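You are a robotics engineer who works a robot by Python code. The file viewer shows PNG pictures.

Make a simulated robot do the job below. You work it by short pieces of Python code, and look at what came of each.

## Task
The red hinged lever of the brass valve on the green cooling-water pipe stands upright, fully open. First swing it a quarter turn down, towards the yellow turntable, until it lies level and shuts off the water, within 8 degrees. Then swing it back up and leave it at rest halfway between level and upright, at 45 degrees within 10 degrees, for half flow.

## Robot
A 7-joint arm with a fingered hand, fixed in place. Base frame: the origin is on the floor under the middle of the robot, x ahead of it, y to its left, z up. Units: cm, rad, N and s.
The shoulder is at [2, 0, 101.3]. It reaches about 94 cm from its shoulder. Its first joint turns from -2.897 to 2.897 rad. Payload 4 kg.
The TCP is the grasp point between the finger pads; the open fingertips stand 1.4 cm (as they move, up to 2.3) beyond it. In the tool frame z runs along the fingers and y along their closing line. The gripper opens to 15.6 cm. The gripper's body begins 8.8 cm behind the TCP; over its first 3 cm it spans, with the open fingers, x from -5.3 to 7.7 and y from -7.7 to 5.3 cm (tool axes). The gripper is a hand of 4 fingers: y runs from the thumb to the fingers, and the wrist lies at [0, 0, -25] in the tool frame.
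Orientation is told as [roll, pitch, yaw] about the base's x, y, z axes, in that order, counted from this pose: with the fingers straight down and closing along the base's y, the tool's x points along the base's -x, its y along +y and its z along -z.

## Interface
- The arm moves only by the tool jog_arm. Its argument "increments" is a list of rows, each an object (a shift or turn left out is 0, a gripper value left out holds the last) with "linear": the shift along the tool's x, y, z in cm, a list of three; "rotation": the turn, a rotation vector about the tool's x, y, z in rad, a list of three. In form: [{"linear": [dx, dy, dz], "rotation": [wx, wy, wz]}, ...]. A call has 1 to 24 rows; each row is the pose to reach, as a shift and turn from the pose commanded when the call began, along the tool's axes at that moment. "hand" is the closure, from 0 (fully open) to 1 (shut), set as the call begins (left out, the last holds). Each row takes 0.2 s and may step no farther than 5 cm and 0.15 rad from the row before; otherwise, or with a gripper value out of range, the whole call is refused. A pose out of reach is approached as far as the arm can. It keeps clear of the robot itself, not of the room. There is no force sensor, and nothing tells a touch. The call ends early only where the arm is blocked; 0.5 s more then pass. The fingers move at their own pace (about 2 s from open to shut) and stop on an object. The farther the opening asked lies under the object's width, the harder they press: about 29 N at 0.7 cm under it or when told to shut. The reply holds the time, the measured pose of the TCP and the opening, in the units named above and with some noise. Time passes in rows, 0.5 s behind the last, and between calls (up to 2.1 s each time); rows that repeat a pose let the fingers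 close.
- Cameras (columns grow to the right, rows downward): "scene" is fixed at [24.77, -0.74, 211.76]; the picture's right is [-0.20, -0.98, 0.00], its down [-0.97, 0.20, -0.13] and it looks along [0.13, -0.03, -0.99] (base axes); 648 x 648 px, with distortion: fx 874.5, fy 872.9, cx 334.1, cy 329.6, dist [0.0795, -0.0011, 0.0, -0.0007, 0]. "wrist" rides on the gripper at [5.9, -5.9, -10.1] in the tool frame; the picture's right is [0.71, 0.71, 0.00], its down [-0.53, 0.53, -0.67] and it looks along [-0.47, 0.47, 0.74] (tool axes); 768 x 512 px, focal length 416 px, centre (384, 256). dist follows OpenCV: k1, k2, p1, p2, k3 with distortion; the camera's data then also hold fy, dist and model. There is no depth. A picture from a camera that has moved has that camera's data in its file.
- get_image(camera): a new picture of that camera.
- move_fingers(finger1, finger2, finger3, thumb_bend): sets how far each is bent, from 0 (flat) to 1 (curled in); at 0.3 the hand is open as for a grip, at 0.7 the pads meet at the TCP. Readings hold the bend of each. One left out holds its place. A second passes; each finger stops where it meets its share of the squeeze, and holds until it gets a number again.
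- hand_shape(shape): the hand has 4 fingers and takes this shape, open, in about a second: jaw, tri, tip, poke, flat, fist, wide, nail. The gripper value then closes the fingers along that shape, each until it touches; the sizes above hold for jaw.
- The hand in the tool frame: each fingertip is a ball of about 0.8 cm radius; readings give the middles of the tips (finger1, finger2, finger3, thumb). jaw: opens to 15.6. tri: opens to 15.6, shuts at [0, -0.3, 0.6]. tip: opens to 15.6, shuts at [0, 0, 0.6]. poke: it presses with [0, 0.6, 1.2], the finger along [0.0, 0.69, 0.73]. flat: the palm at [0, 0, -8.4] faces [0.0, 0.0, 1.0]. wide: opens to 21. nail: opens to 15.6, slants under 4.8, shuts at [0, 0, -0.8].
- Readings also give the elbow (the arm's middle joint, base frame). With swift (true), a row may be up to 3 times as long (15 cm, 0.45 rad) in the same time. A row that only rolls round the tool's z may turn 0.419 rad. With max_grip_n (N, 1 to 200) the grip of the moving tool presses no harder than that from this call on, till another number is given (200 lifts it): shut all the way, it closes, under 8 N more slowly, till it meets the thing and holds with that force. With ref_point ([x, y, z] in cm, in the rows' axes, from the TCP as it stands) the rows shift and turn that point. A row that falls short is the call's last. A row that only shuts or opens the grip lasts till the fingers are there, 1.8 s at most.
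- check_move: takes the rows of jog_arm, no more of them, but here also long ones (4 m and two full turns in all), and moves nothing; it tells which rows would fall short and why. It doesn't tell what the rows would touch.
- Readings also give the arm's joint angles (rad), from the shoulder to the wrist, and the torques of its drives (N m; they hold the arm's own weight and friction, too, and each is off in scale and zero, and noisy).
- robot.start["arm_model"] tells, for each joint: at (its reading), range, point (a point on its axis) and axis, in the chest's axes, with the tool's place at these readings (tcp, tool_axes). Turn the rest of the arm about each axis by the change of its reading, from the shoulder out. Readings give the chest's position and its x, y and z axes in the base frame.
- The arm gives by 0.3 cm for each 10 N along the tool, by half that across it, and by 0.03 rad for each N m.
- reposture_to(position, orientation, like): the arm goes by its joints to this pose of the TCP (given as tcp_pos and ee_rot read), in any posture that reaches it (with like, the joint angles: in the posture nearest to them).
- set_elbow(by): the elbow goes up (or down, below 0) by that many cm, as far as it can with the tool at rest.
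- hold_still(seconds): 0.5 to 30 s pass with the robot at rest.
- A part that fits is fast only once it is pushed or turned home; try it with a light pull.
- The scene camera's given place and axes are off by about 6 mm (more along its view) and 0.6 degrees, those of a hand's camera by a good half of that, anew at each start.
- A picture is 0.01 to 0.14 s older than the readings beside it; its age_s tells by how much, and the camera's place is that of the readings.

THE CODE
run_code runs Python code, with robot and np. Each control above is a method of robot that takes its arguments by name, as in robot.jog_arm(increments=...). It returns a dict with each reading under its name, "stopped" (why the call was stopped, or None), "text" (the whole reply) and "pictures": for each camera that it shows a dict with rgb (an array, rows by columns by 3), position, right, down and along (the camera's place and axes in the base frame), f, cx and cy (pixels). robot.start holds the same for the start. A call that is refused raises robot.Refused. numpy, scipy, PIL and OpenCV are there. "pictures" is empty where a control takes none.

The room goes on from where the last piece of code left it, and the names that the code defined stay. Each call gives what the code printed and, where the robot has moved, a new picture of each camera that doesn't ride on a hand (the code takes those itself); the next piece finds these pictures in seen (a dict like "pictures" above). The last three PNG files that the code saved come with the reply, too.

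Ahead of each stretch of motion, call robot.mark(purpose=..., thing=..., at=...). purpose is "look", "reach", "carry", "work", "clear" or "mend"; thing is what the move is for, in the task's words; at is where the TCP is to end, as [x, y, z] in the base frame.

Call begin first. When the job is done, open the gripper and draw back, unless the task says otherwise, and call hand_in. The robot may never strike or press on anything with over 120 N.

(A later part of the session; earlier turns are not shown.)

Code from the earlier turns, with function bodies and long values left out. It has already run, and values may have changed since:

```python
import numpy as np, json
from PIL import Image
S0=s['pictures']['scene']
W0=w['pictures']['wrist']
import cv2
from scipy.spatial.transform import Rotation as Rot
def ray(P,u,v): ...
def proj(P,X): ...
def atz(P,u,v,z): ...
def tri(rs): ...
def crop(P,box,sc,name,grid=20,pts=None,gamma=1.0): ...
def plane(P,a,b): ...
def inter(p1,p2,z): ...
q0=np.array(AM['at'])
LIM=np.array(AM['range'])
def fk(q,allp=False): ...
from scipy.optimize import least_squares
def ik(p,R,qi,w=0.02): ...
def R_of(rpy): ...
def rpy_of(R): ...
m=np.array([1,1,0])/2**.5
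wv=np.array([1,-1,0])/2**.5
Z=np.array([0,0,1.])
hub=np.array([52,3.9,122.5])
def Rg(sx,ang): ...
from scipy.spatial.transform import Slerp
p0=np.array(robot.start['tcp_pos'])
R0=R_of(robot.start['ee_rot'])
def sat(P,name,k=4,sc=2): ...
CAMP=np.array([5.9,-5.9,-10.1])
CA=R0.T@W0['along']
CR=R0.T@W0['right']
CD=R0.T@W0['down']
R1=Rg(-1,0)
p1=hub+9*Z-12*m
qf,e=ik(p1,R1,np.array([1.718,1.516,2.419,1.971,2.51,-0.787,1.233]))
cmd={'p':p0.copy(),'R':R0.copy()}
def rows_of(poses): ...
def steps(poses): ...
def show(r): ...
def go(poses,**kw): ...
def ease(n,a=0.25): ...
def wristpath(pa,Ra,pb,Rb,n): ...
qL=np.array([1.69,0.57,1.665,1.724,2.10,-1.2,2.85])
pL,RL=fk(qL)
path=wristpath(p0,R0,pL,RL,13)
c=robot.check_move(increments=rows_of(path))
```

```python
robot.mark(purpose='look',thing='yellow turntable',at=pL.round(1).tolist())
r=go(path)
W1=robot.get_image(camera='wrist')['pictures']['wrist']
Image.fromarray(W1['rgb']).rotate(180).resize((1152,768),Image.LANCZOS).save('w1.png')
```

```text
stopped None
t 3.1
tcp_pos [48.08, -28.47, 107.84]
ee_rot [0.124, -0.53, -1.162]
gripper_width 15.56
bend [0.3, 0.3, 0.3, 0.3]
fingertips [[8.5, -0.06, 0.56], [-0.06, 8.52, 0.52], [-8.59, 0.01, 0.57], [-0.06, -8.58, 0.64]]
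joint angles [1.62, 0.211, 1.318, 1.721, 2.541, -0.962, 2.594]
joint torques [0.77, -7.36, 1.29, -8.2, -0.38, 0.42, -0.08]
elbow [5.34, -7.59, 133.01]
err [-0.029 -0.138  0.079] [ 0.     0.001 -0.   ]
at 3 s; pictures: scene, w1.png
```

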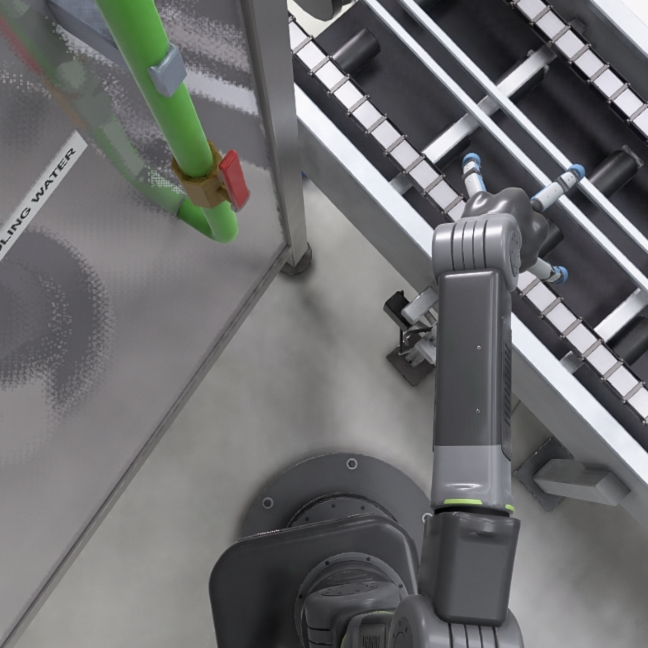

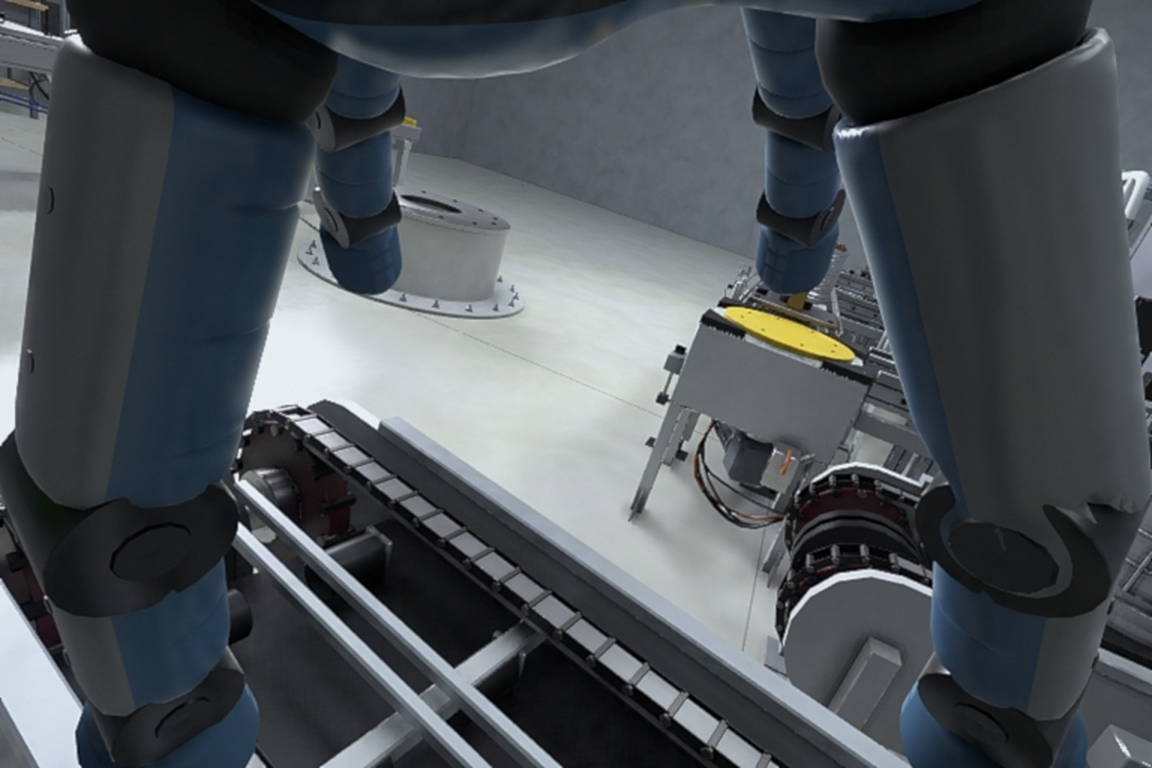

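```python
o,d=ray(W1,767-790/1.5,511-333/1.5); print('turntable az',np.degrees(np.arctan2(d[1],d[0])),o+d*(80-o[2])/d[2])
S1=seen['scene']; r1=r
def cam(p,R): return {'position':p+R@CAMP,'right':R@CR,'down':R@CD,'along':R@CA,'f':415.9,'cx':384.,'cy':256.}
pth=wristpath(cmd['p'],cmd['R'],hub+9*Z-9*m,R1,18)
print(steps(pth))
for i,(p,R) in enumerate(pth):
    print(i,p,R[:,2],proj(cam(p,R),[hub,hub+12*Z]).round().tolist(),round(float((hub-p)@m),1), [round(float((hub-p-R@np.array(v))@m),1) for v in ([12,0,0],[-12,0,0],[0,9,1],[0,-9,1])])
tips=[np.array(r1['tcp_pos'])+R_of(r1['ee_rot'])@np.array(t) for t in r1['fingertips']]
crop(S1,(440,130,600,300),6,'a.png',pts=proj(S1,tips))
tips0=[p0+R0@np.array(t) for t in robot.start['fingertips']]
crop(S0,(220,190,390,320),6,'b.png',pts=proj(S0,tips0))
print(proj(S1,tips),proj(S0,tips0))
```

```text
turntable az -46.75152650518047 [ 168.631 -161.693   80.   ]
(np.float64(3.541826346742785), 0.1496459415590184)
0 [ 48.352 -28.292 107.884] [ 0.328 -0.409 -0.852] [[-2661.0, -1808.0], [-851.0, -1302.0]] 25.3 [21.6, 29.1, 16.9, 33.9]
1 [ 49.061 -28.145 108.264] [ 0.369 -0.401 -0.839] [[-4046.0, -2764.0], [-1146.0, -1681.0]] 24.7 [21.3, 28.1, 16.1, 33.4]
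2 [ 50.197 -27.805 108.957] [ 0.434 -0.384 -0.815] [[-18212.0, -12491.0], [-2143.0, -2965.0]] 23.7 [20.8, 26.6, 14.9, 32.4]
3 [ 51.678 -27.133 110.043] [ 0.522 -0.352 -0.777] [[5641.0, 3866.0], [-29445.0, -38132.0]] 22.2 [19.9, 24.4, 13.3, 30.8]
4 [ 53.309 -25.992 111.572] [ 0.623 -0.301 -0.722] [[2372.0, 1608.0], [2701.0, 3274.0]] 20.2 [18.7, 21.7, 11.3, 28.7]
5 [ 54.682 -24.496 113.316] [ 0.714 -0.234 -0.66 ] [[1577.0, 1048.0], [1447.0, 1658.0]] 18.2 [17.4, 19.0, 9.4, 26.3]
6 [ 55.698 -22.709 115.2  ] [ 0.791 -0.157 -0.591] [[1223.0, 788.0], [1049.0, 1144.0]] 16.2 [16.0, 16.4, 7.7, 23.8]
7 [ 56.312 -20.673 117.185] [ 0.852 -0.069 -0.519] [[1022.0, 631.0], [848.0, 884.0]] 14.3 [14.7, 14.0, 6.3, 21.3]
8 [ 56.492 -18.439 119.233] [ 0.896  0.026 -0.444] [[890.0, 520.0], [724.0, 721.0]] 12.6 [13.4, 11.9, 5.2, 18.8]
9 [ 56.212 -16.058 121.299] [ 0.921  0.128 -0.368] [[797.0, 432.0], [637.0, 605.0]] 11.1 [12.1, 10.1, 4.4, 16.4]
10 [ 55.458 -13.589 123.343] [ 0.927  0.233 -0.293] [[728.0, 356.0], [570.0, 513.0]] 9.9 [11.1, 8.8, 4.0, 14.2]
11 [ 54.228 -11.09  125.322] [ 0.914  0.339 -0.221] [[674.0, 285.0], [515.0, 436.0]] 9.0 [10.2, 7.9, 4.1, 12.2]
12 [ 52.527  -8.619 127.197] [ 0.883  0.444 -0.153] [[631.0, 213.0], [467.0, 365.0]] 8.5 [9.5, 7.5, 4.5, 10.6]
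13 [ 50.443  -6.303 128.881] [ 0.835  0.543 -0.092] [[597.0, 136.0], [423.0, 297.0]] 8.3 [9.1, 7.5, 5.4, 9.3]
14 [ 48.488  -4.548 130.107] [ 0.785  0.618 -0.049] [[576.0, 66.0], [389.0, 240.0]] 8.5 [8.9, 8.0, 6.4, 8.6]
15 [ 46.946  -3.361 130.909] [ 0.743  0.668 -0.021] [[563.0, 7.0], [364.0, 196.0]] 8.7 [8.9, 8.5, 7.2, 8.2]
16 [ 45.967  -2.682 131.358] [ 0.716  0.698 -0.005] [[557.0, -34.0], [348.0, 167.0]] 8.9 [9.0, 8.9, 7.8, 8.0]
17 [ 45.636  -2.464 131.5  ] [0.707 0.707 0.   ] [[555.0, -48.0], [343.0, 158.0]] 9.0 [9.0, 9.0, 8.0, 8.0]
[[466.447 255.192]
 [477.495 158.317]
 [579.416 167.993]
 [564.376 267.995]] [[324.338 294.316]
 [247.225 244.112]
 [298.259 170.077]
 [374.842 219.1  ]]
at 3 s; pictures: a.png, b.png
```

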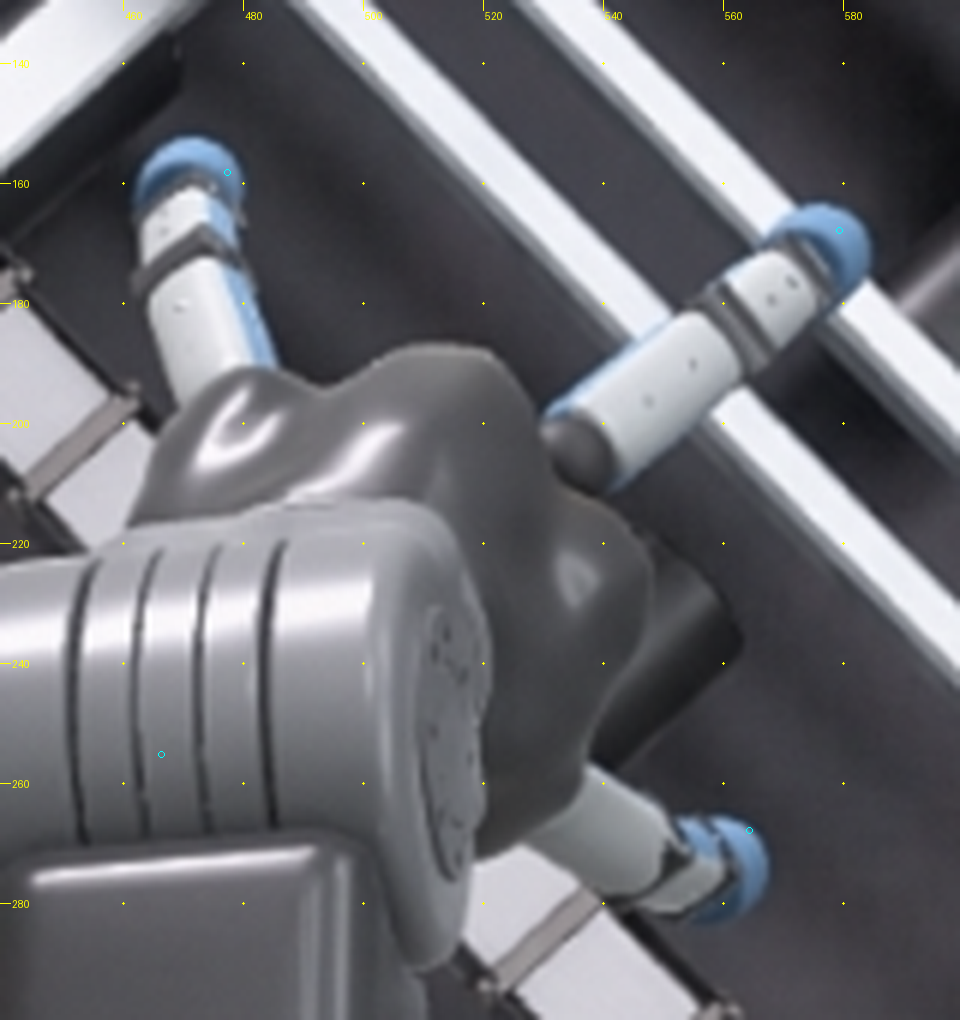

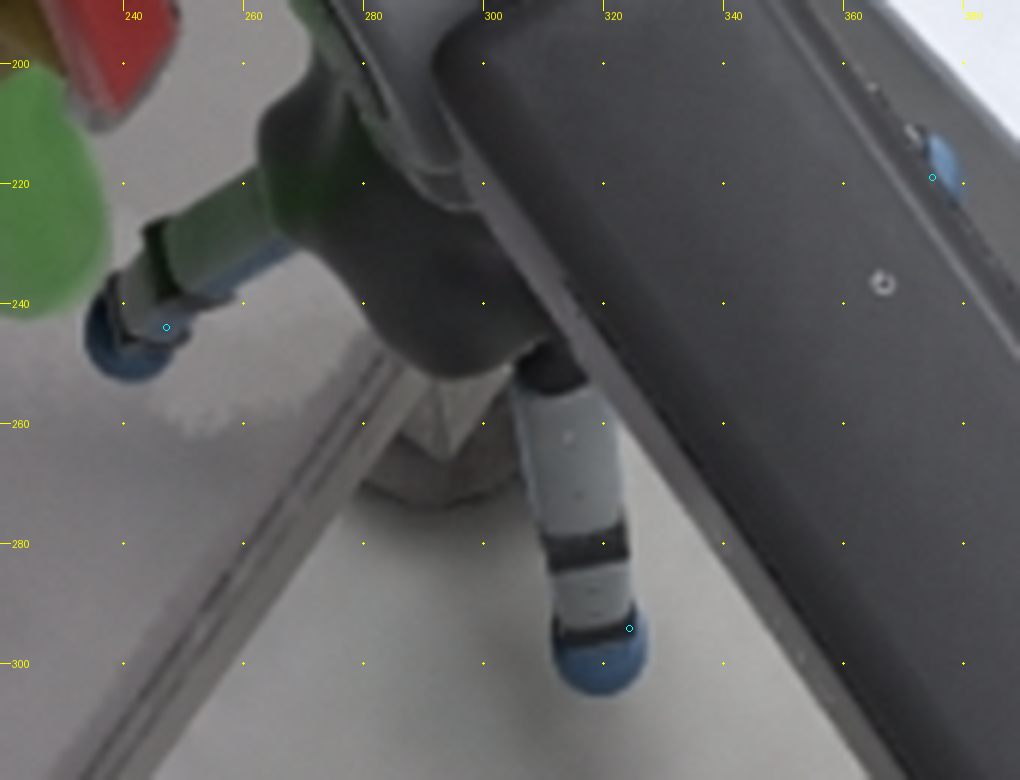

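```python
obs=np.array([[471,161],[576,172],[558.5,274.3],[319.5,297.5],[241.5,245],[371,218.5]]); X=np.array([tips[1],tips[2],tips[3],tips0[0],tips0[1],tips0[3]])
def adj(P,x):
    Q=dict(P); R=Rot.from_rotvec(x[3:6]).as_matrix()
    Q['position']=P['position']+x[:3]
    for k in ('right','down','along'): Q[k]=R@P[k]
    return Q
rr=least_squares(lambda x:np.r_[(proj(adj(S0,x),X)-obs).ravel()/1.2,x[:3]/np.array([.5,.5,.9]),x[3:]/0.008],np.zeros(6)); xs=rr.x
print(xs,(proj(adj(S0,xs),X)-obs)); SC=adj(S0,xs)
for nm,s_,w_ in [('junction',((244,0),(269,140)),((328,45),(239,310)))]:
    print([inter(plane(SC,*s_),plane(W0,*w_),z) for z in (30,60,90)])
for c in (69,71):
    o,d=ray(SC,183,206); t=(c-o[0]-o[1])/(d[0]+d[1]); E=o+t*d; Pp=atz(SC,223,229,E[2]); print(c,E,Pp)
    for off in (4,5):
      for nm,uv in [('hub',(238,199)),('tip',(227.5,159))]:
        o,d=ray(SC,*uv); t=((Pp-off*m-o)@m)/(d@m); print(off,nm,o+t*d)
hub=np.array([52,3.3,124.])
Rs=Rot.from_rotvec(np.radians(-12)*Z).as_matrix()@Rot.from_rotvec(np.radians(-14)*wv).as_matrix()@Rot.from_rotvec(np.radians(14)*m).as_matrix()@R1
ps=hub+4*Z-12*m+3*wv
print(Rs[:,2],ps,proj(cam(ps,Rs),[hub,hub+12*Z]),[round(float((hub-ps-Rs@np.array(v))@m),1) for v in ([12,0,0],[-12,0,0],[0,9,1],[0,-9,1])])
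path=wristpath(cmd['p'],cmd['R'],ps,Rs,16); print(steps(path))
for p,R in path: print(p,[round(float((hub-p-R@np.array(v))@m),1) for v in ([12,0,0],[-12,0,0],[0,9,1],[0,-9,1])])
print(robot.check_move(increments=rows_of(path))['text'])
```

```text
[ 0.204 -0.283 -0.286 -0.006  0.001  0.008] [[ 2.147  0.419]
 [-1.048  0.143]
 [ 0.641 -2.229]
 [-0.836 -1.287]
 [ 0.229  0.158]
 [-1.042  2.747]]
[array([70.546, -0.613, 30.   ]), array([70.019, -0.782, 60.   ]), array([69.492, -0.951, 90.   ])]
69 [ 57.926  11.074 105.294] [ 54.119   6.727 105.294]
4 hub [ 51.88    3.308 123.756]
4 tip [ 52.183   3.005 135.207]
5 hub [ 50.662   3.112 127.727]
5 tip [ 50.951   2.823 138.66 ]
71 [ 59.389  11.611 100.58 ] [ 55.412   7.071 100.58 ]
4 hub [ 53.291   3.535 119.156]
4 tip [ 53.61    3.216 131.207]
5 hub [ 52.073   3.339 123.127]
5 tip [ 52.378   3.034 134.66 ]
[ 0.814  0.528 -0.242] [ 45.636  -7.307 128.   ] [[479.521 127.167]
 [373.568 289.909]] [14.2, 9.8, 8.7, 13.4]
(np.float64(3.25267620992193), 0.13602734963738025)
[ 48.293 -28.266 107.898] [21.2, 28.6, 16.5, 33.5]
[ 48.825 -28.04  108.319] [21.0, 27.8, 15.8, 33.1]
[ 49.66  -27.566 109.076] [20.6, 26.3, 14.7, 32.2]
[ 50.706 -26.707 110.244] [20.0, 24.3, 13.2, 30.8]
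[ 51.689 -25.463 111.719] [19.2, 21.9, 11.6, 29.0]
[ 52.409 -23.966 113.327] [18.4, 19.6, 10.2, 27.1]
[ 52.829 -22.245 115.046] [17.6, 17.4, 9.0, 25.1]
[ 52.919 -20.337 116.852] [16.7, 15.4, 8.0, 23.1]
[ 52.655 -18.281 118.719] [16.0, 13.6, 7.2, 21.1]
[ 52.017 -16.118 120.62 ] [15.3, 12.1, 6.8, 19.2]
[ 50.995 -13.893 122.527] [14.8, 11.0, 6.8, 17.4]
[ 49.584 -11.65  124.413] [14.4, 10.2, 7.0, 15.8]
[ 48.038  -9.712 126.021] [14.2, 9.8, 7.6, 14.6]
[ 46.758  -8.359 127.136] [14.1, 9.8, 8.2, 13.9]
[ 45.922  -7.565 127.788] [14.1, 9.8, 8.6, 13.5]
[ 45.636  -7.307 128.   ] [14.2, 9.8, 8.7, 13.4]
every row is in reach
fingertips at the last pose, as now bent (base frame): [[43.3, -6.3, 119.7], [42.0, 0.3, 129.8], [48.9, -7.6, 135.9], [50.2, -14.3, 125.8]]
at 3 s; pictures: scene
```

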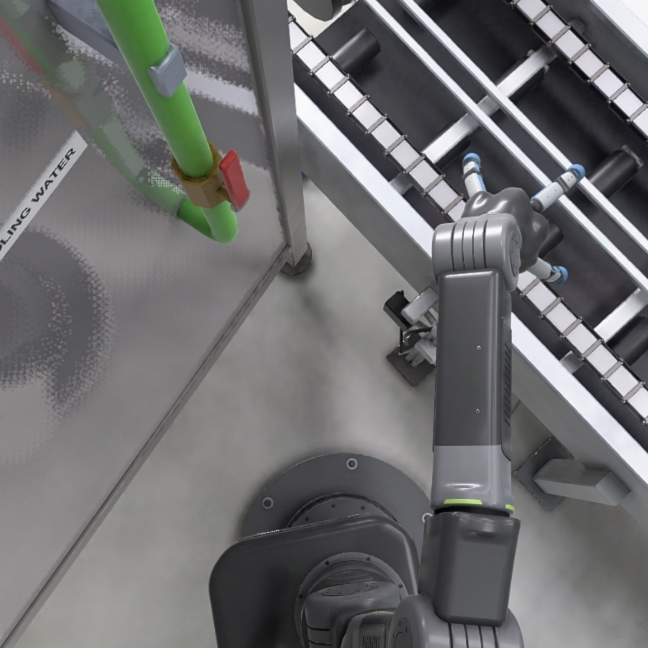

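```python
robot.mark(purpose='reach',thing='red hinged lever of the brass valve',at=ps.round(1).tolist())
r=robot.hand_shape(shape='tip'); show(r)
r=go(path); r2=r
W2=robot.get_image(camera='wrist')['pictures']['wrist']
Image.fromarray(W2['rgb']).resize((1152,768),Image.LANCZOS).save('w2.png')
```

```text
stopped None
t 4.0
tcp_pos [48.07, -28.47, 107.83]
ee_rot [0.124, -0.53, -1.162]
gripper_width 15.57
bend [0.06, 0.3, 0.06, 0.21]
fingertips [[11.29, 0.07, -1.06], [-0.06, 8.52, 0.52], [-11.23, -0.01, -0.92], [-0.06, -8.58, 0.64]]
joint angles [1.62, 0.211, 1.318, 1.721, 2.539, -0.962, 2.592]
joint torques [0.52, -6.53, 1.18, -8.52, -0.39, 0.34, -0.06]
elbow [5.34, -7.59, 133.01]
stopped None
t 7.7
tcp_pos [45.61, -7.3, 127.96]
ee_rot [0.763, -1.225, -0.22]
gripper_width 15.55
bend [0.0, 0.3, 0.0, 0.3]
fingertips [[11.6, 0.07, -1.11], [-0.06, 8.52, 0.52], [-11.5, 0.03, -1.05], [-0.06, -8.58, 0.64]]
joint angles [1.864, 1.248, 2.335, 1.948, 2.48, -0.784, 1.595]
joint torques [-0.04, -10.99, 6.01, -4.87, 0.26, 0.95, -0.1]
elbow [-3.94, -29.84, 114.24]
err [-0.026  0.007 -0.04 ] [-0.002  0.002 -0.002]
at 8 s; pictures: scene, w2.png
```

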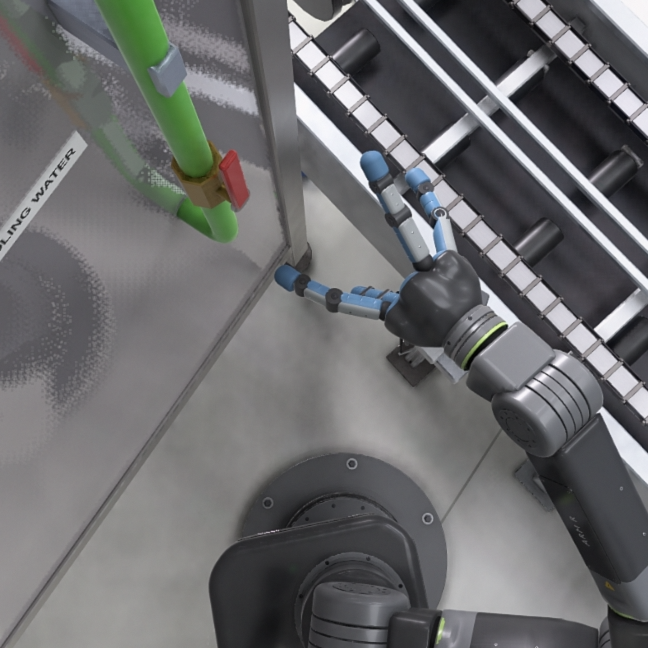

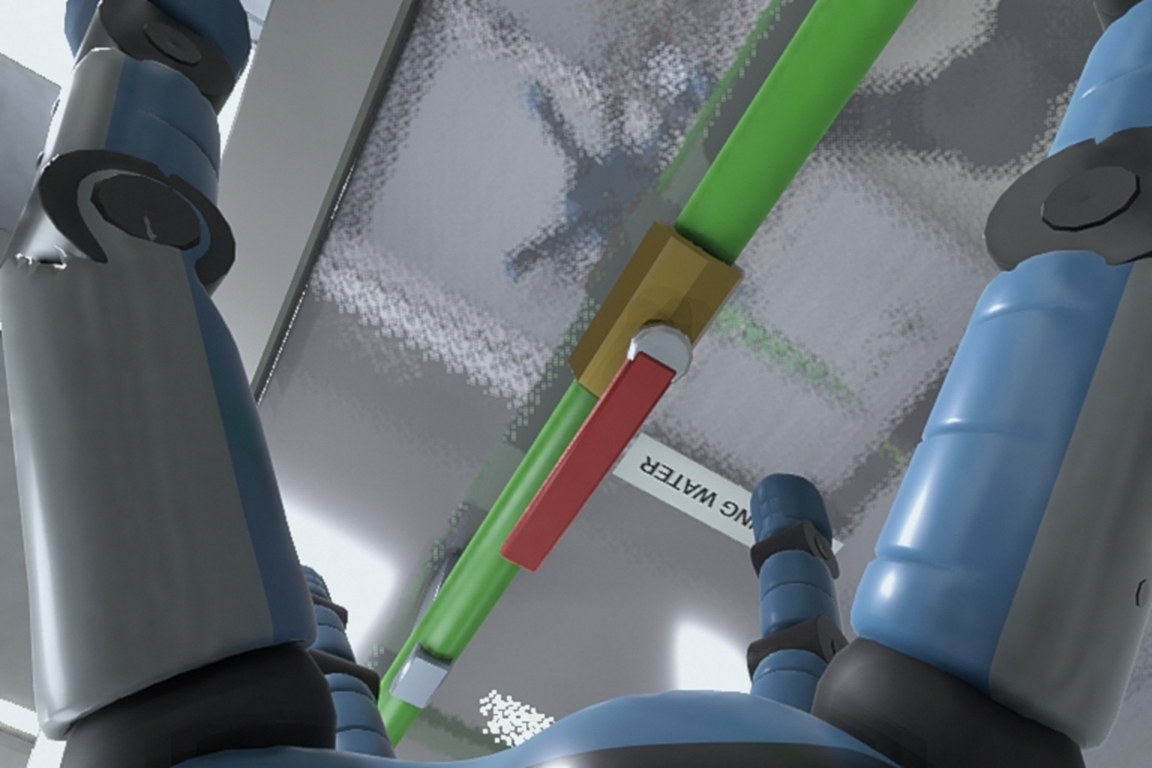

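```python
S2=seen['scene']
crop(W2,(320,195,480,395),6,'a.png',grid=10)
acc=np.mean([robot.get_image(camera='scene')['pictures']['scene']['rgb'].astype(float) for _ in range(4)],axis=0).astype(np.uint8)
S2=dict(S2,rgb=acc)
crop(S2,(200,140,265,220),14,'b.png',grid=5,gamma=0.8)
tips2=[np.array(r2['tcp_pos'])+R_of(r2['ee_rot'])@np.array(t) for t in r2['fingertips']]
crop(S2,(260,130,460,320),5,'c.png',pts=proj(SC,tips2))
print(proj(SC,tips2))
```

```text
[[354.805 294.859]
 [282.381 274.069]
 [364.415 159.855]
 [409.862 176.685]]
at 8 s; pictures: a.png, b.png, c.png
```

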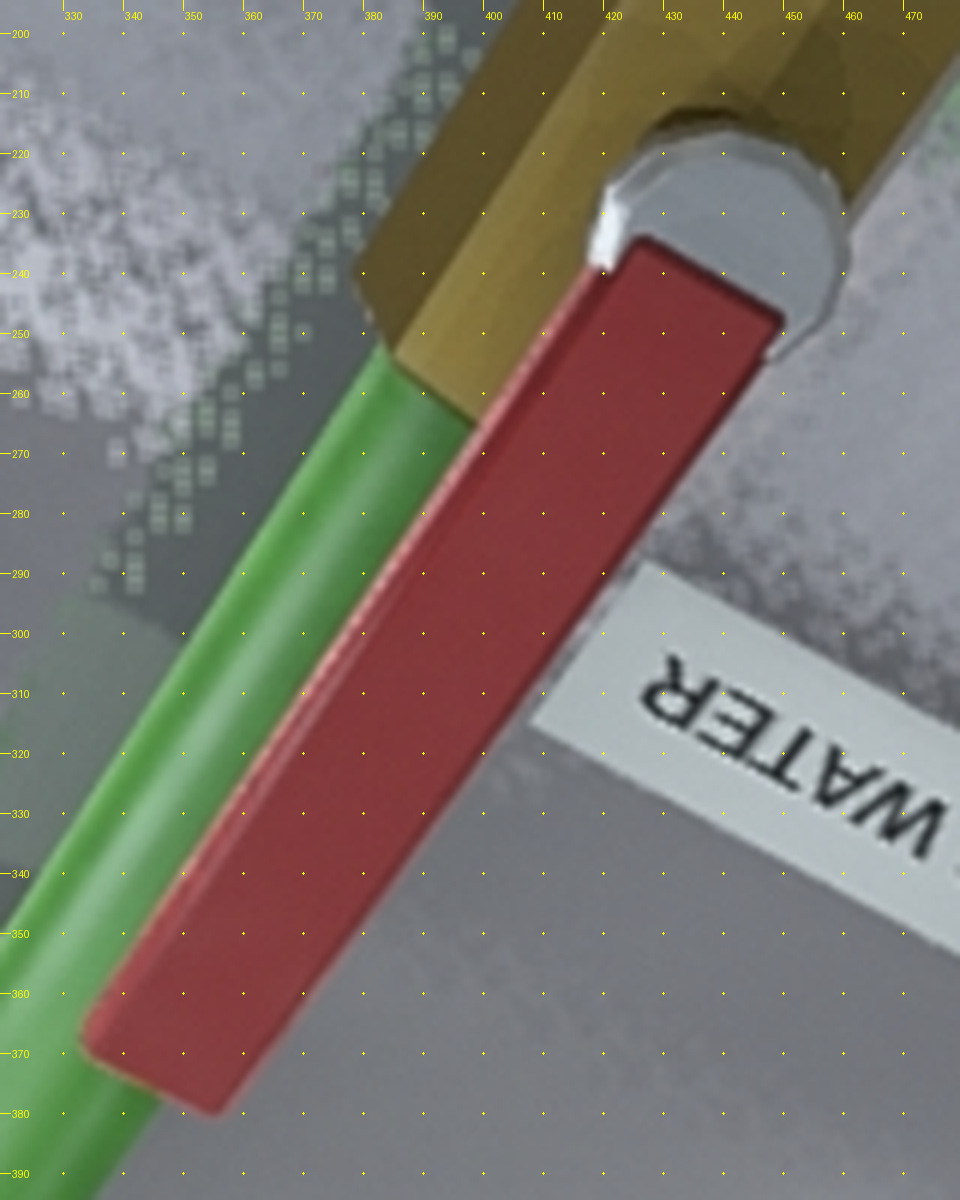

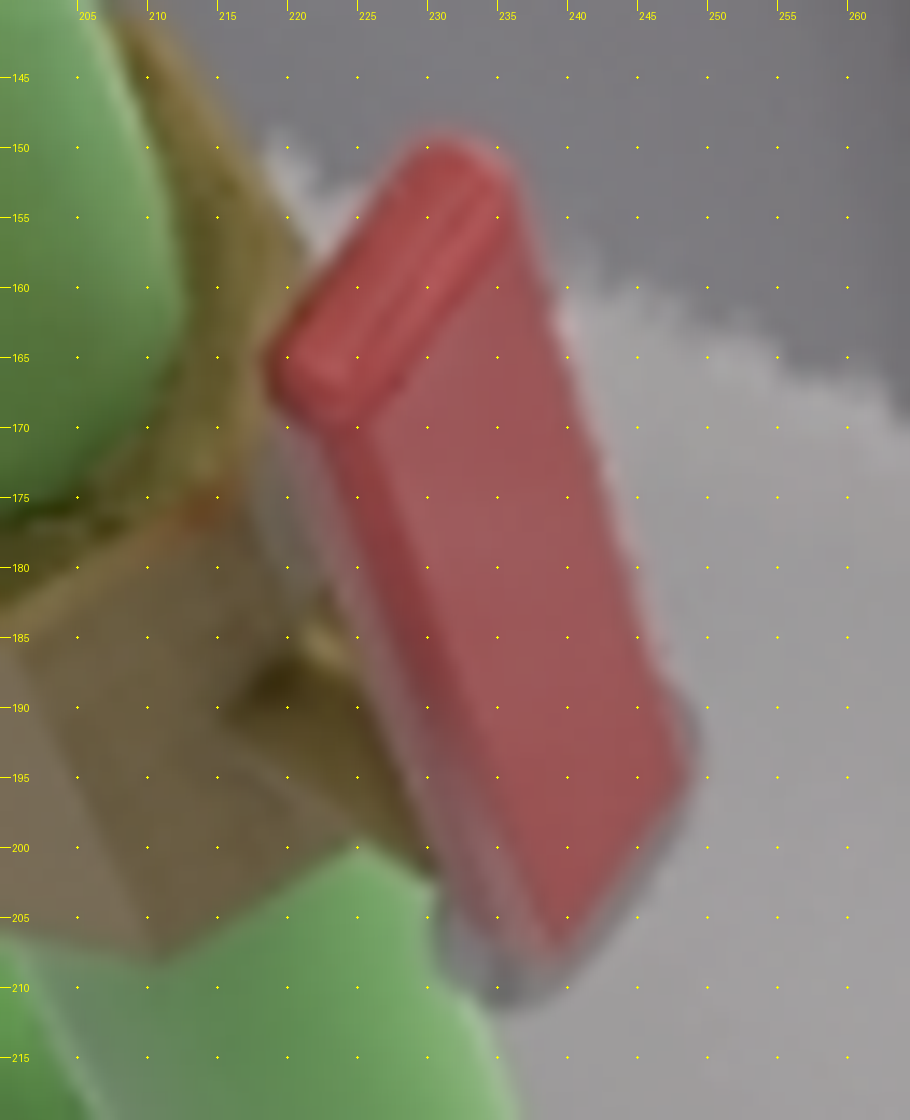

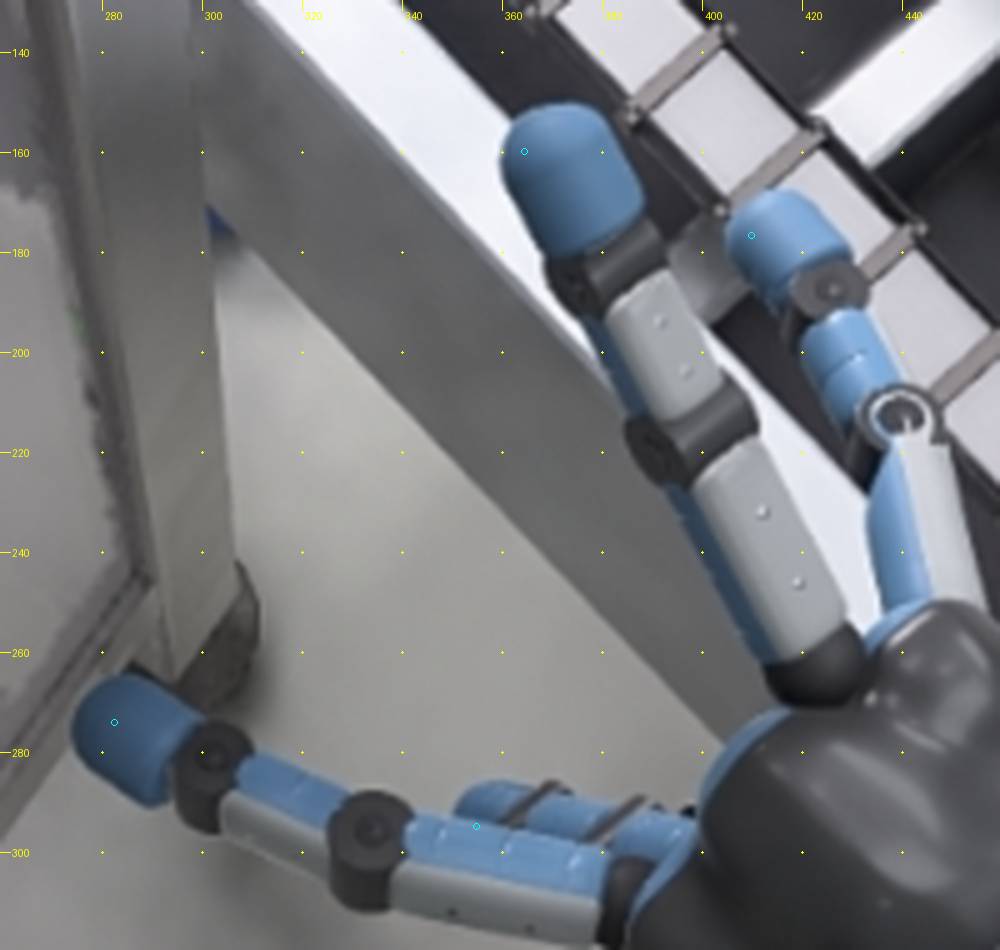

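```python
pairs={'tip+':((236.3,153.5),(333.5,368)),'tip-':((224,170),(356,381)),'base+':((249,194.5),(425.5,233)),'base-':((238.5,208),(450.5,247)),'labT':((76.3,130.5),(408,315)),'labB':((87,144.5),(426.5,288))}
for k,(a,b) in pairs.items(): print(k,*tri([ray(SC,*a),ray(W2,*b)]),'raw',*tri([ray(S0,*a),ray(W2,*b)]))
obs2=np.r_[obs,[[284,274.5],[371,161.5],[414,177]]]; X2=np.r_[X,[tips2[1],tips2[2],tips2[3]]]
def adjw(P,R,x):
    return adj(P,np.r_[R@x[:3],R@x[3:]])
R2=R_of(r2['ee_rot'])
def lever(H,az,L,wd,ang=0):
    mm=np.array([np.cos(az),np.sin(az),0]); ww=np.array([np.sin(az),-np.cos(az),0])
    u=np.cos(ang)*Z+np.sin(ang)*ww; t=np.cos(ang)*ww-np.sin(ang)*Z
    return np.array([H+L*u+wd/2*t,H+L*u-wd/2*t,H+wd/2*t,H-wd/2*t])
def f(x):
    Sx=adj(S0,x[:6]); Wx=adjw(W2,R2,x[6:12]); W0x=adjw(W0,R0,x[6:12]); H=x[12:15]; az,L,wd=x[15:18]; lab=x[18:21]; lh=x[21]
    pts=np.r_[lever(H,az,L,wd),[lab+lh*Z,lab]]
    a=np.array([v[0] for v in pairs.values()]); b=np.array([v[1] for v in pairs.values()])
    ww=np.array([np.sin(az),-np.cos(az),0])
    ex=[plane(Sx,(289,251),(14,647))[0]@ww/0.004, plane(W0x,(329,30),(600,31))[0]@ww/0.004]
    return np.r_[(proj(Sx,X2)-obs2).ravel()/2,x[:3]/np.array([.5,.5,.9]),x[3:6]/0.008,x[6:9]/.3,x[9:12]/.005,(proj(Sx,pts)-a).ravel()/.7,(proj(Wx,pts)-b).ravel()/1,ex]
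x0=np.r_[xs,np.zeros(6),53,3,120,np.pi/4,12,2,50,20,125,3]
rr=least_squares(f,x0); xf=rr.x; sd=np.sqrt(np.diag(np.linalg.inv(rr.jac.T@rr.jac)))
print(xf[:6],xf[6:12]);print('H',xf[12:15],sd[12:15],'az',np.degrees(xf[15]),np.degrees(sd[15]),xf[16:]); print(rr.fun)
```

```text
tip+ [ 50.316   1.908 141.286] [0.03, 0.03] raw [ 50.36    2.289 141.493] [0.14, 0.14]
tip- [ 49.057   3.155 141.42 ] [0.05, 0.05] raw [ 49.099   3.564 141.656] [0.11, 0.11]
base+ [ 50.181   1.905 130.   ] [0.03, 0.03] raw [ 50.275   2.373 130.086] [0.15, 0.15]
base- [ 49.046   3.132 130.005] [0.04, 0.04] raw [ 49.137   3.631 130.103] [0.12, 0.12]
labT [ 54.591  14.437 141.411] [0.02, 0.02] raw [ 54.721  14.888 141.615] [0.07, 0.07]
labB [ 54.637  14.469 138.065] [0.01, 0.01] raw [ 54.78   14.945 138.239] [0.1, 0.1]
[ 0.312  0.347 -0.103 -0.009  0.001  0.004] [-0.018 -0.07  -0.063  0.001 -0.001 -0.003]
H [ 49.757   2.772 130.104] [0.136 0.115 0.302] az 45.03648832759969 0.23347513536890238 [ 11.503   1.719  54.733  14.702 138.221   3.347]
[ 1.433  0.292 -0.238  0.003  0.727 -1.307  0.206 -0.47   0.679  0.415
 -0.106  1.529  0.719  0.066 -1.704 -0.51  -1.069  0.03   0.624  0.694
 -0.114 -1.166  0.142  0.477 -0.06  -0.232 -0.211  0.198 -0.294 -0.624
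 -0.034  0.025  0.66   0.287 -0.634 -0.882 -0.171  0.504 -0.313 -0.091
  0.334  0.114  0.162  1.122 -0.12  -0.82  -0.105 -0.384  0.039  0.142
 -0.172 -0.406  0.151  0.378 -0.523  0.479]
at 8 s; pictures: none, as the robot has not moved
```

```python
SC=adj(S0,xf[:6]); xw=xf[6:12]; W2c=adjw(W2,R2,xw); H=xf[12:15].copy()
def onplane(P,u,v,Pt):
    o,d=ray(P,u,v); return o+d*((Pt-o)@m)/(d@m)
for dd in (0,0.1,0.2): print('disc',onplane(W2c,439.5,237.5,H+dd*m)-H)
print('thickness',[(atz(SC,*uv,H[2]+11.5)-H)@m for uv in ((230,148.5),(218,165))])
H=np.array([49.72,2.72,130.0]); RG=9.5; DG=-0.35
def gpose(a,dg=None,rg=None):
    a=np.radians(a); return H+(RG if rg is None else rg)*(np.cos(a)*Z+np.sin(a)*wv)+(DG if dg is None else dg)*m,Rg(-1,a)
pg,Rgr=gpose(0)
def bez(P,s):
    P=[np.array(p) for p in P]
    while len(P)>1: P=[a+(b-a)*s for a,b in zip(P,P[1:])]
    return P[0]
sl=Slerp([0,1],Rot.from_matrix([cmd['R'],Rgr]))
path=[(bez([cmd['p'],pg-9*m-2*Z,pg-5*m,pg],s_),sl(min(1,s_/0.8)).as_matrix()) for s_ in ease(11,0.3)]
print(steps(path))
for p,R in path: print(((p-H)@np.c_[wv,m,Z]),[round(float((H-p-R@np.array(v))@m),1) for v in ([11.6,0,-1.1],[-11.6,0,-1.1],[0,6,1.5],[0,-6,1.5])])
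print(robot.check_move(increments=rows_of(path+[gpose(a) for a in (10,20,30,40,50,60,70,80,92,70,45)]))['text'])
```

```text
disc [ 0.007 -0.007 -0.17 ]
disc [ 0.059  0.083 -0.142]
disc [ 0.111  0.172 -0.113]
thickness [np.float64(0.6729082860958439), np.float64(0.691586156793369)]
(np.float64(2.686067404125834), 0.06792007777677044)
[ 3.956 -9.936 -1.442] [13.0, 8.9, 7.0, 10.0]
[ 3.281 -9.766  0.117] [12.7, 8.9, 6.9, 9.7]
[ 2.336 -9.337  2.386] [12.1, 8.7, 6.7, 9.1]
[ 1.405 -8.523  4.77 ] [11.0, 8.2, 6.1, 8.0]
[ 0.755 -7.432  6.602] [9.6, 7.5, 5.3, 6.6]
[ 0.344 -6.105  7.917] [7.9, 6.5, 4.2, 5.0]
[ 0.119 -4.572  8.788] [6.0, 5.3, 2.9, 3.3]
[ 0.023 -2.89   9.283] [4.0, 4.0, 1.4, 1.4]
[ 0.002 -1.505  9.461] [2.6, 2.6, 0.0, 0.0]
[ 0.    -0.641  9.498] [1.7, 1.7, -0.9, -0.9]
[ 0.   -0.35  9.5 ] [1.4, 1.4, -1.2, -1.2]
every row is in reach
fingertips at the last pose, as now bent (base frame): [[47.7, 2.7, 128.6], [50.3, 2.4, 142.8], [59.1, -8.8, 144.8], [58.9, -6.2, 130.6]]
at 8 s; pictures: scene
```

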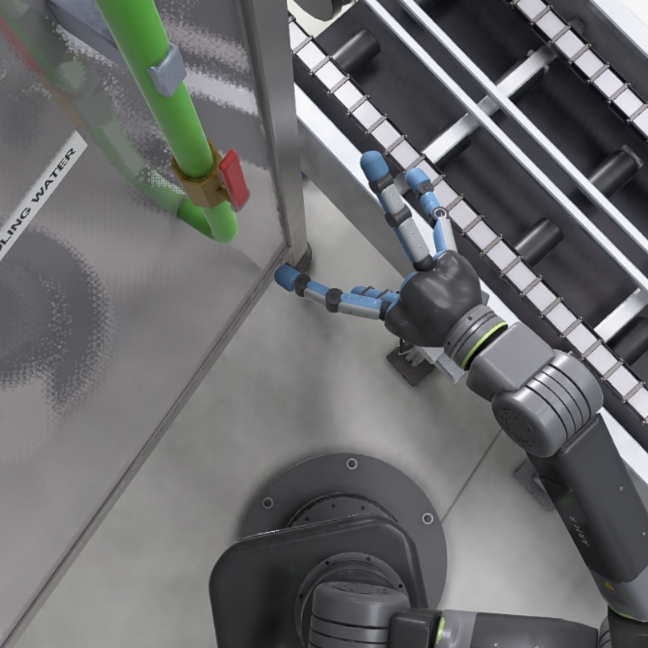

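```python
robot.mark(purpose='reach',thing='red hinged lever of the brass valve',at=pg.round(1).tolist())
r=go(path,hand=0.68); r3=r
def look(r,ang,tag):
    W=robot.get_image(camera='wrist')['pictures']['wrist']; S=robot.get_image(camera='scene')['pictures']['scene']
    Wc=adjw(W,R_of(r['ee_rot']),xw); Sc=dict(SC,rgb=S['rgb'])
    pts=np.r_[lever(H+0.1*Z,np.pi/4,11.5,1.72,np.radians(ang)),[np.array(r['tcp_pos'])+R_of(r['ee_rot'])@np.array(t) for t in r['fingertips']]]
    crop(Wc,(0,0,768,512),2,'w%s.png'%tag,grid=50,pts=proj(Wc,pts))
    crop(Sc,(170,50,400,270),5,'s%s.png'%tag,grid=20,pts=proj(Sc,pts))
    return Wc,Sc
W3,S3=look(r,0,'3')
```

```text
stopped None
t 10.5
tcp_pos [49.34, 2.5, 139.42]
ee_rot [-2.882, -1.569, -2.62]
gripper_width 4.86
bend [0.03, 0.58, 0.03, 0.57]
fingertips [[11.41, -0.06, -1.06], [0.01, 3.13, 0.64], [-11.36, 0.05, -0.97], [-0.02, -3.31, 0.68]]
joint angles [1.485, 1.189, 2.367, 1.728, 2.468, -0.654, 1.356]
joint torques [0.2, -12.8, 5.84, -3.92, 0.06, 1.19, 0.0]
elbow [7.25, -28.99, 115.85]
err [-0.133  0.027 -0.08 ] [ 0.001 -0.002 -0.004]
at 11 s; pictures: scene, w3.png, s3.png
```

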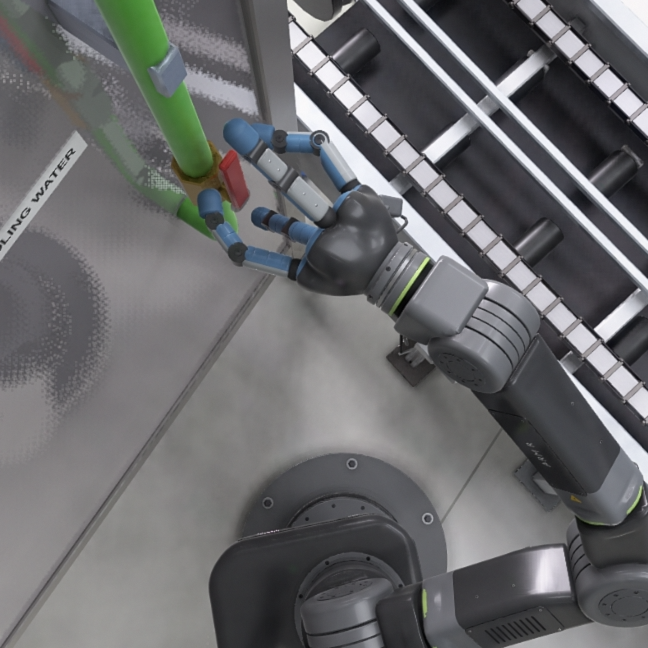

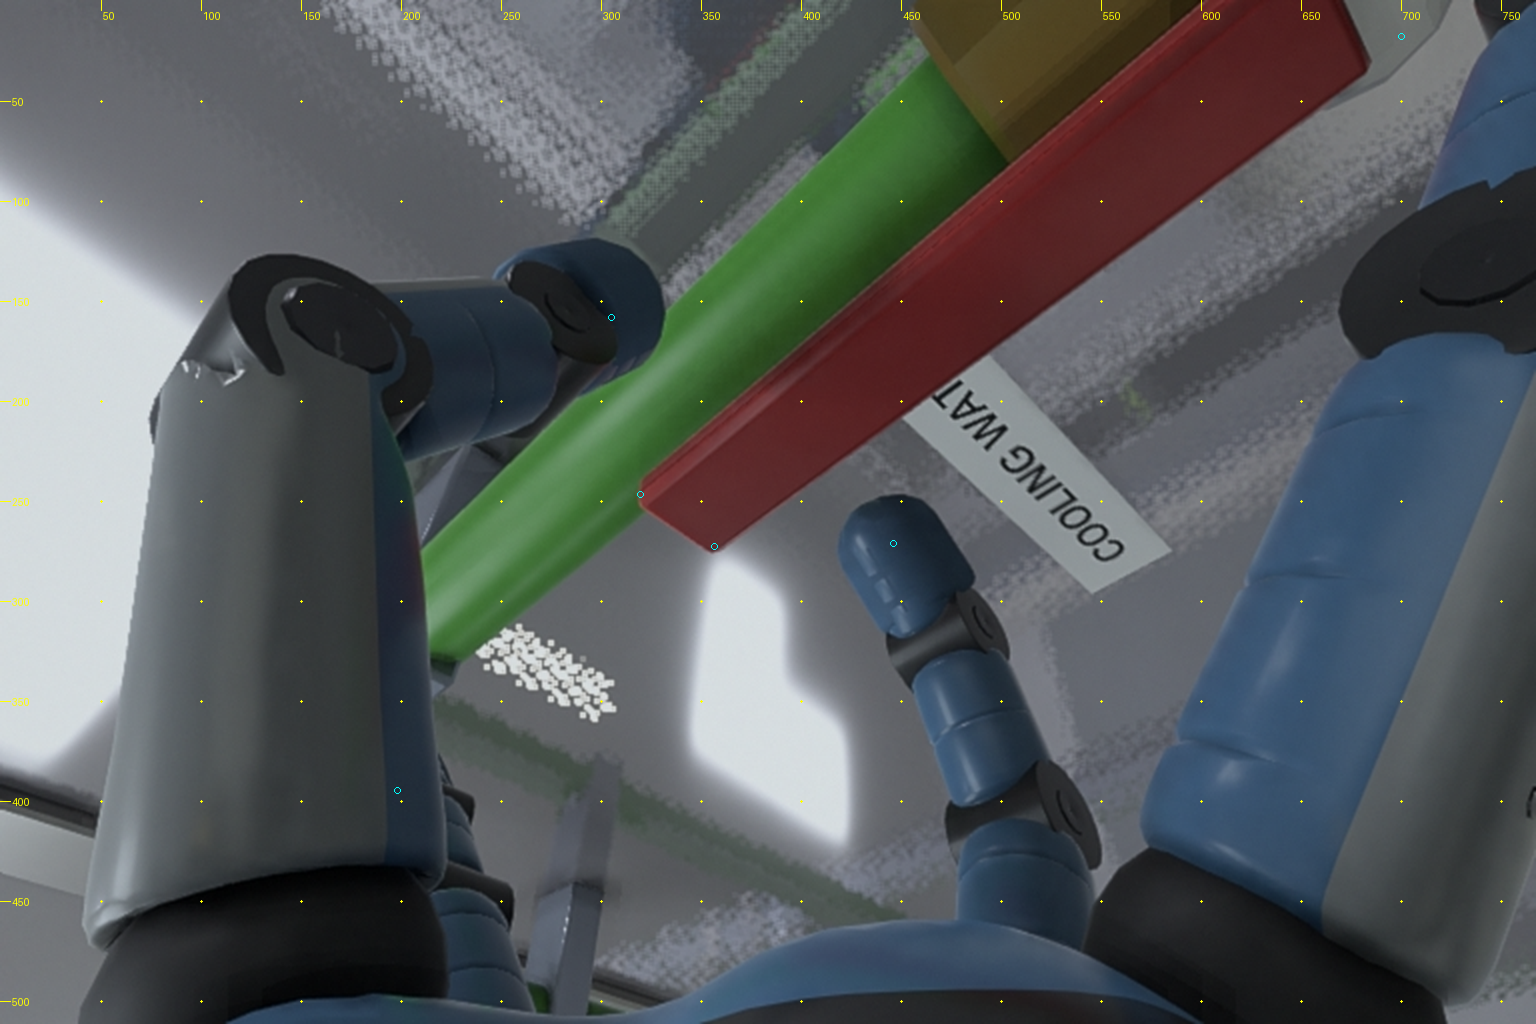

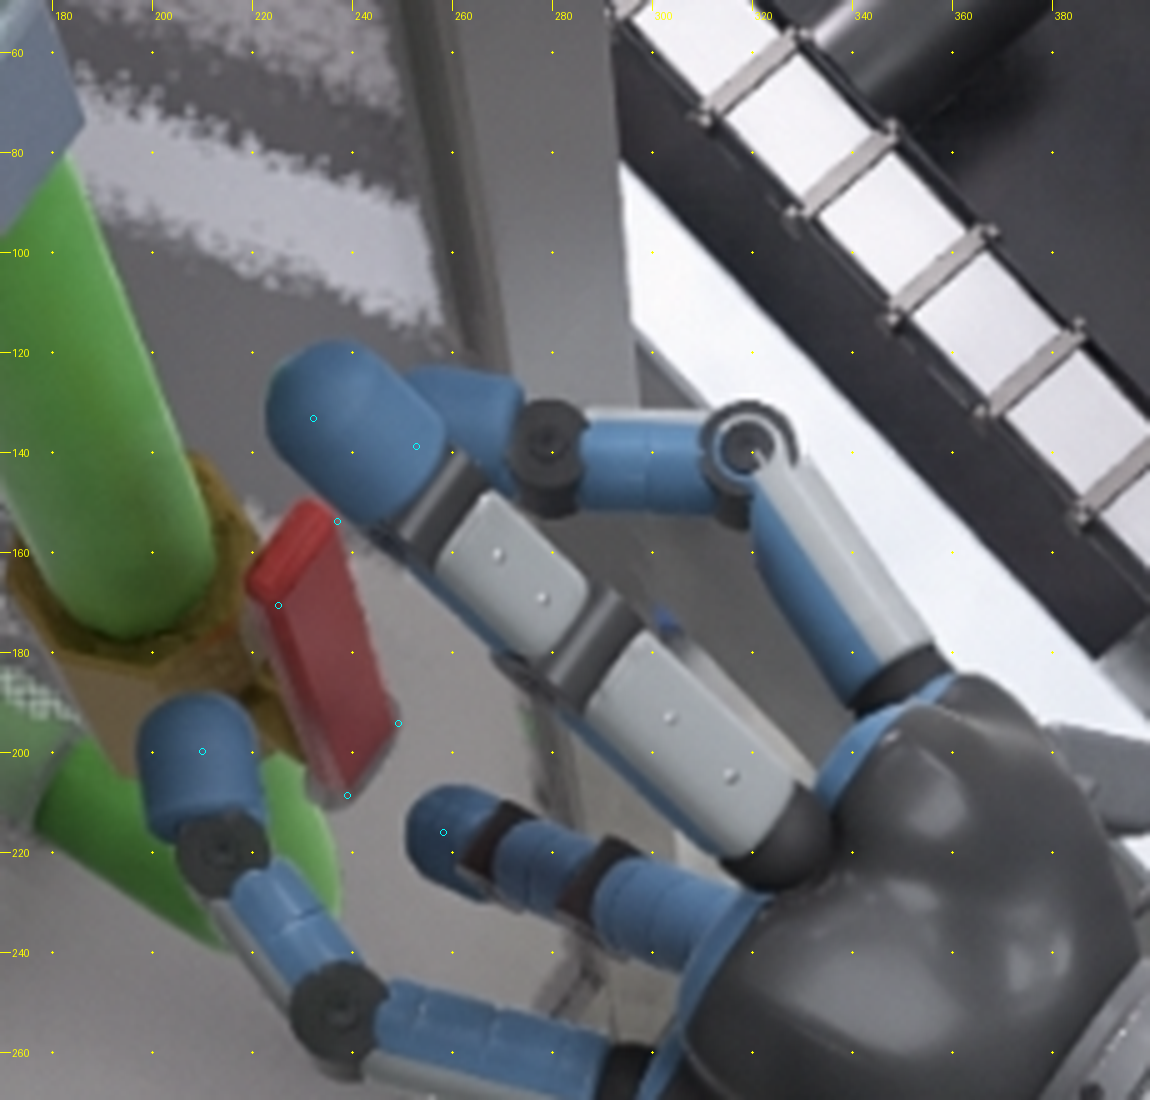

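```python
R3=R_of(r3['ee_rot']); W3r=robot.get_image(camera='wrist')['pictures']['wrist']
o3=np.array([[319,250],[355.5,276],[684,34],[493.5,177.5],[450.5,207]])
def f2(x):
    Wx=adjw(W3r,R3,x[6:12]); Wx=adj(Wx,np.r_[x[22:25],0,0,0]); H_=x[12:15]; az,L,wd=x[15:18]
    pts=lever(H_,az,L,wd)[[0,1,3]]
    return np.r_[f(x[:22]),(proj(Wx,pts)-o3[:3]).ravel()/1.5,x[22:25]/0.08]
rr=least_squares(f2,np.r_[xf,0,0,0]); xg=rr.x
print(xg[:6],xg[6:12],'H',xg[12:15],np.degrees(xg[15]),xg[16:]); print(rr.fun[-9:], np.sum(rr.fun**2))
print('disc',onplane(adjw(W2,R2,xg[6:12]),439.5,237.5,xg[12:15]+0.1*m)-0.1*m)
print('tcp rel', (np.array(r3['tcp_pos'])-xg[12:15])@np.c_[wv,m,Z])
```

```text
[ 0.32   0.402  0.114 -0.01   0.002  0.005] [ 0.151 -0.242 -0.369  0.    -0.003 -0.004] H [ 49.704   2.829 130.144] 45.10105864949742 [ 11.671   1.747  54.675  14.781 138.318   3.376   0.037  -0.024  -0.066]
[ 0.029  0.264 -0.047 -0.278  0.103 -0.356  0.457 -0.302 -0.821] 25.495532340548262
disc [ 49.701   2.833 129.974]
tcp rel [-0.025 -0.49   9.276]
at 11 s; pictures: none, as the robot has not moved
```

```python
SC=adj(S0,xg[:6]); xw=xg[6:12]; H=np.array([49.71,2.81,130.0]); DG=-0.1
pg,Rgr=gpose(0)
robot.mark(purpose='reach',thing='red hinged lever of the brass valve',at=pg.round(1).tolist())
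r=go([gpose(0)]*3,hand=1.0); r4=r
W4,S4=look(r,0,'4')
```

```text
stopped None
t 11.8
tcp_pos [49.49, 2.79, 139.3]
ee_rot [-2.855, -1.568, -2.647]
gripper_width 1.31
bend [0.01, 0.65, 0.0, 0.67]
fingertips [[11.57, 0.06, -1.03], [0.04, 1.73, 0.7], [-11.51, 0.0, -1.06], [0.03, -1.58, 0.69]]
joint angles [1.482, 1.185, 2.361, 1.73, 2.464, -0.648, 1.36]
joint torques [-0.02, -12.49, 6.57, -3.65, 0.35, 0.96, -0.07]
elbow [6.93, -29.14, 115.95]
err [-0.149  0.051 -0.2  ] [ 0.001 -0.002 -0.004]
at 12 s; pictures: scene, w4.png, s4.png
```

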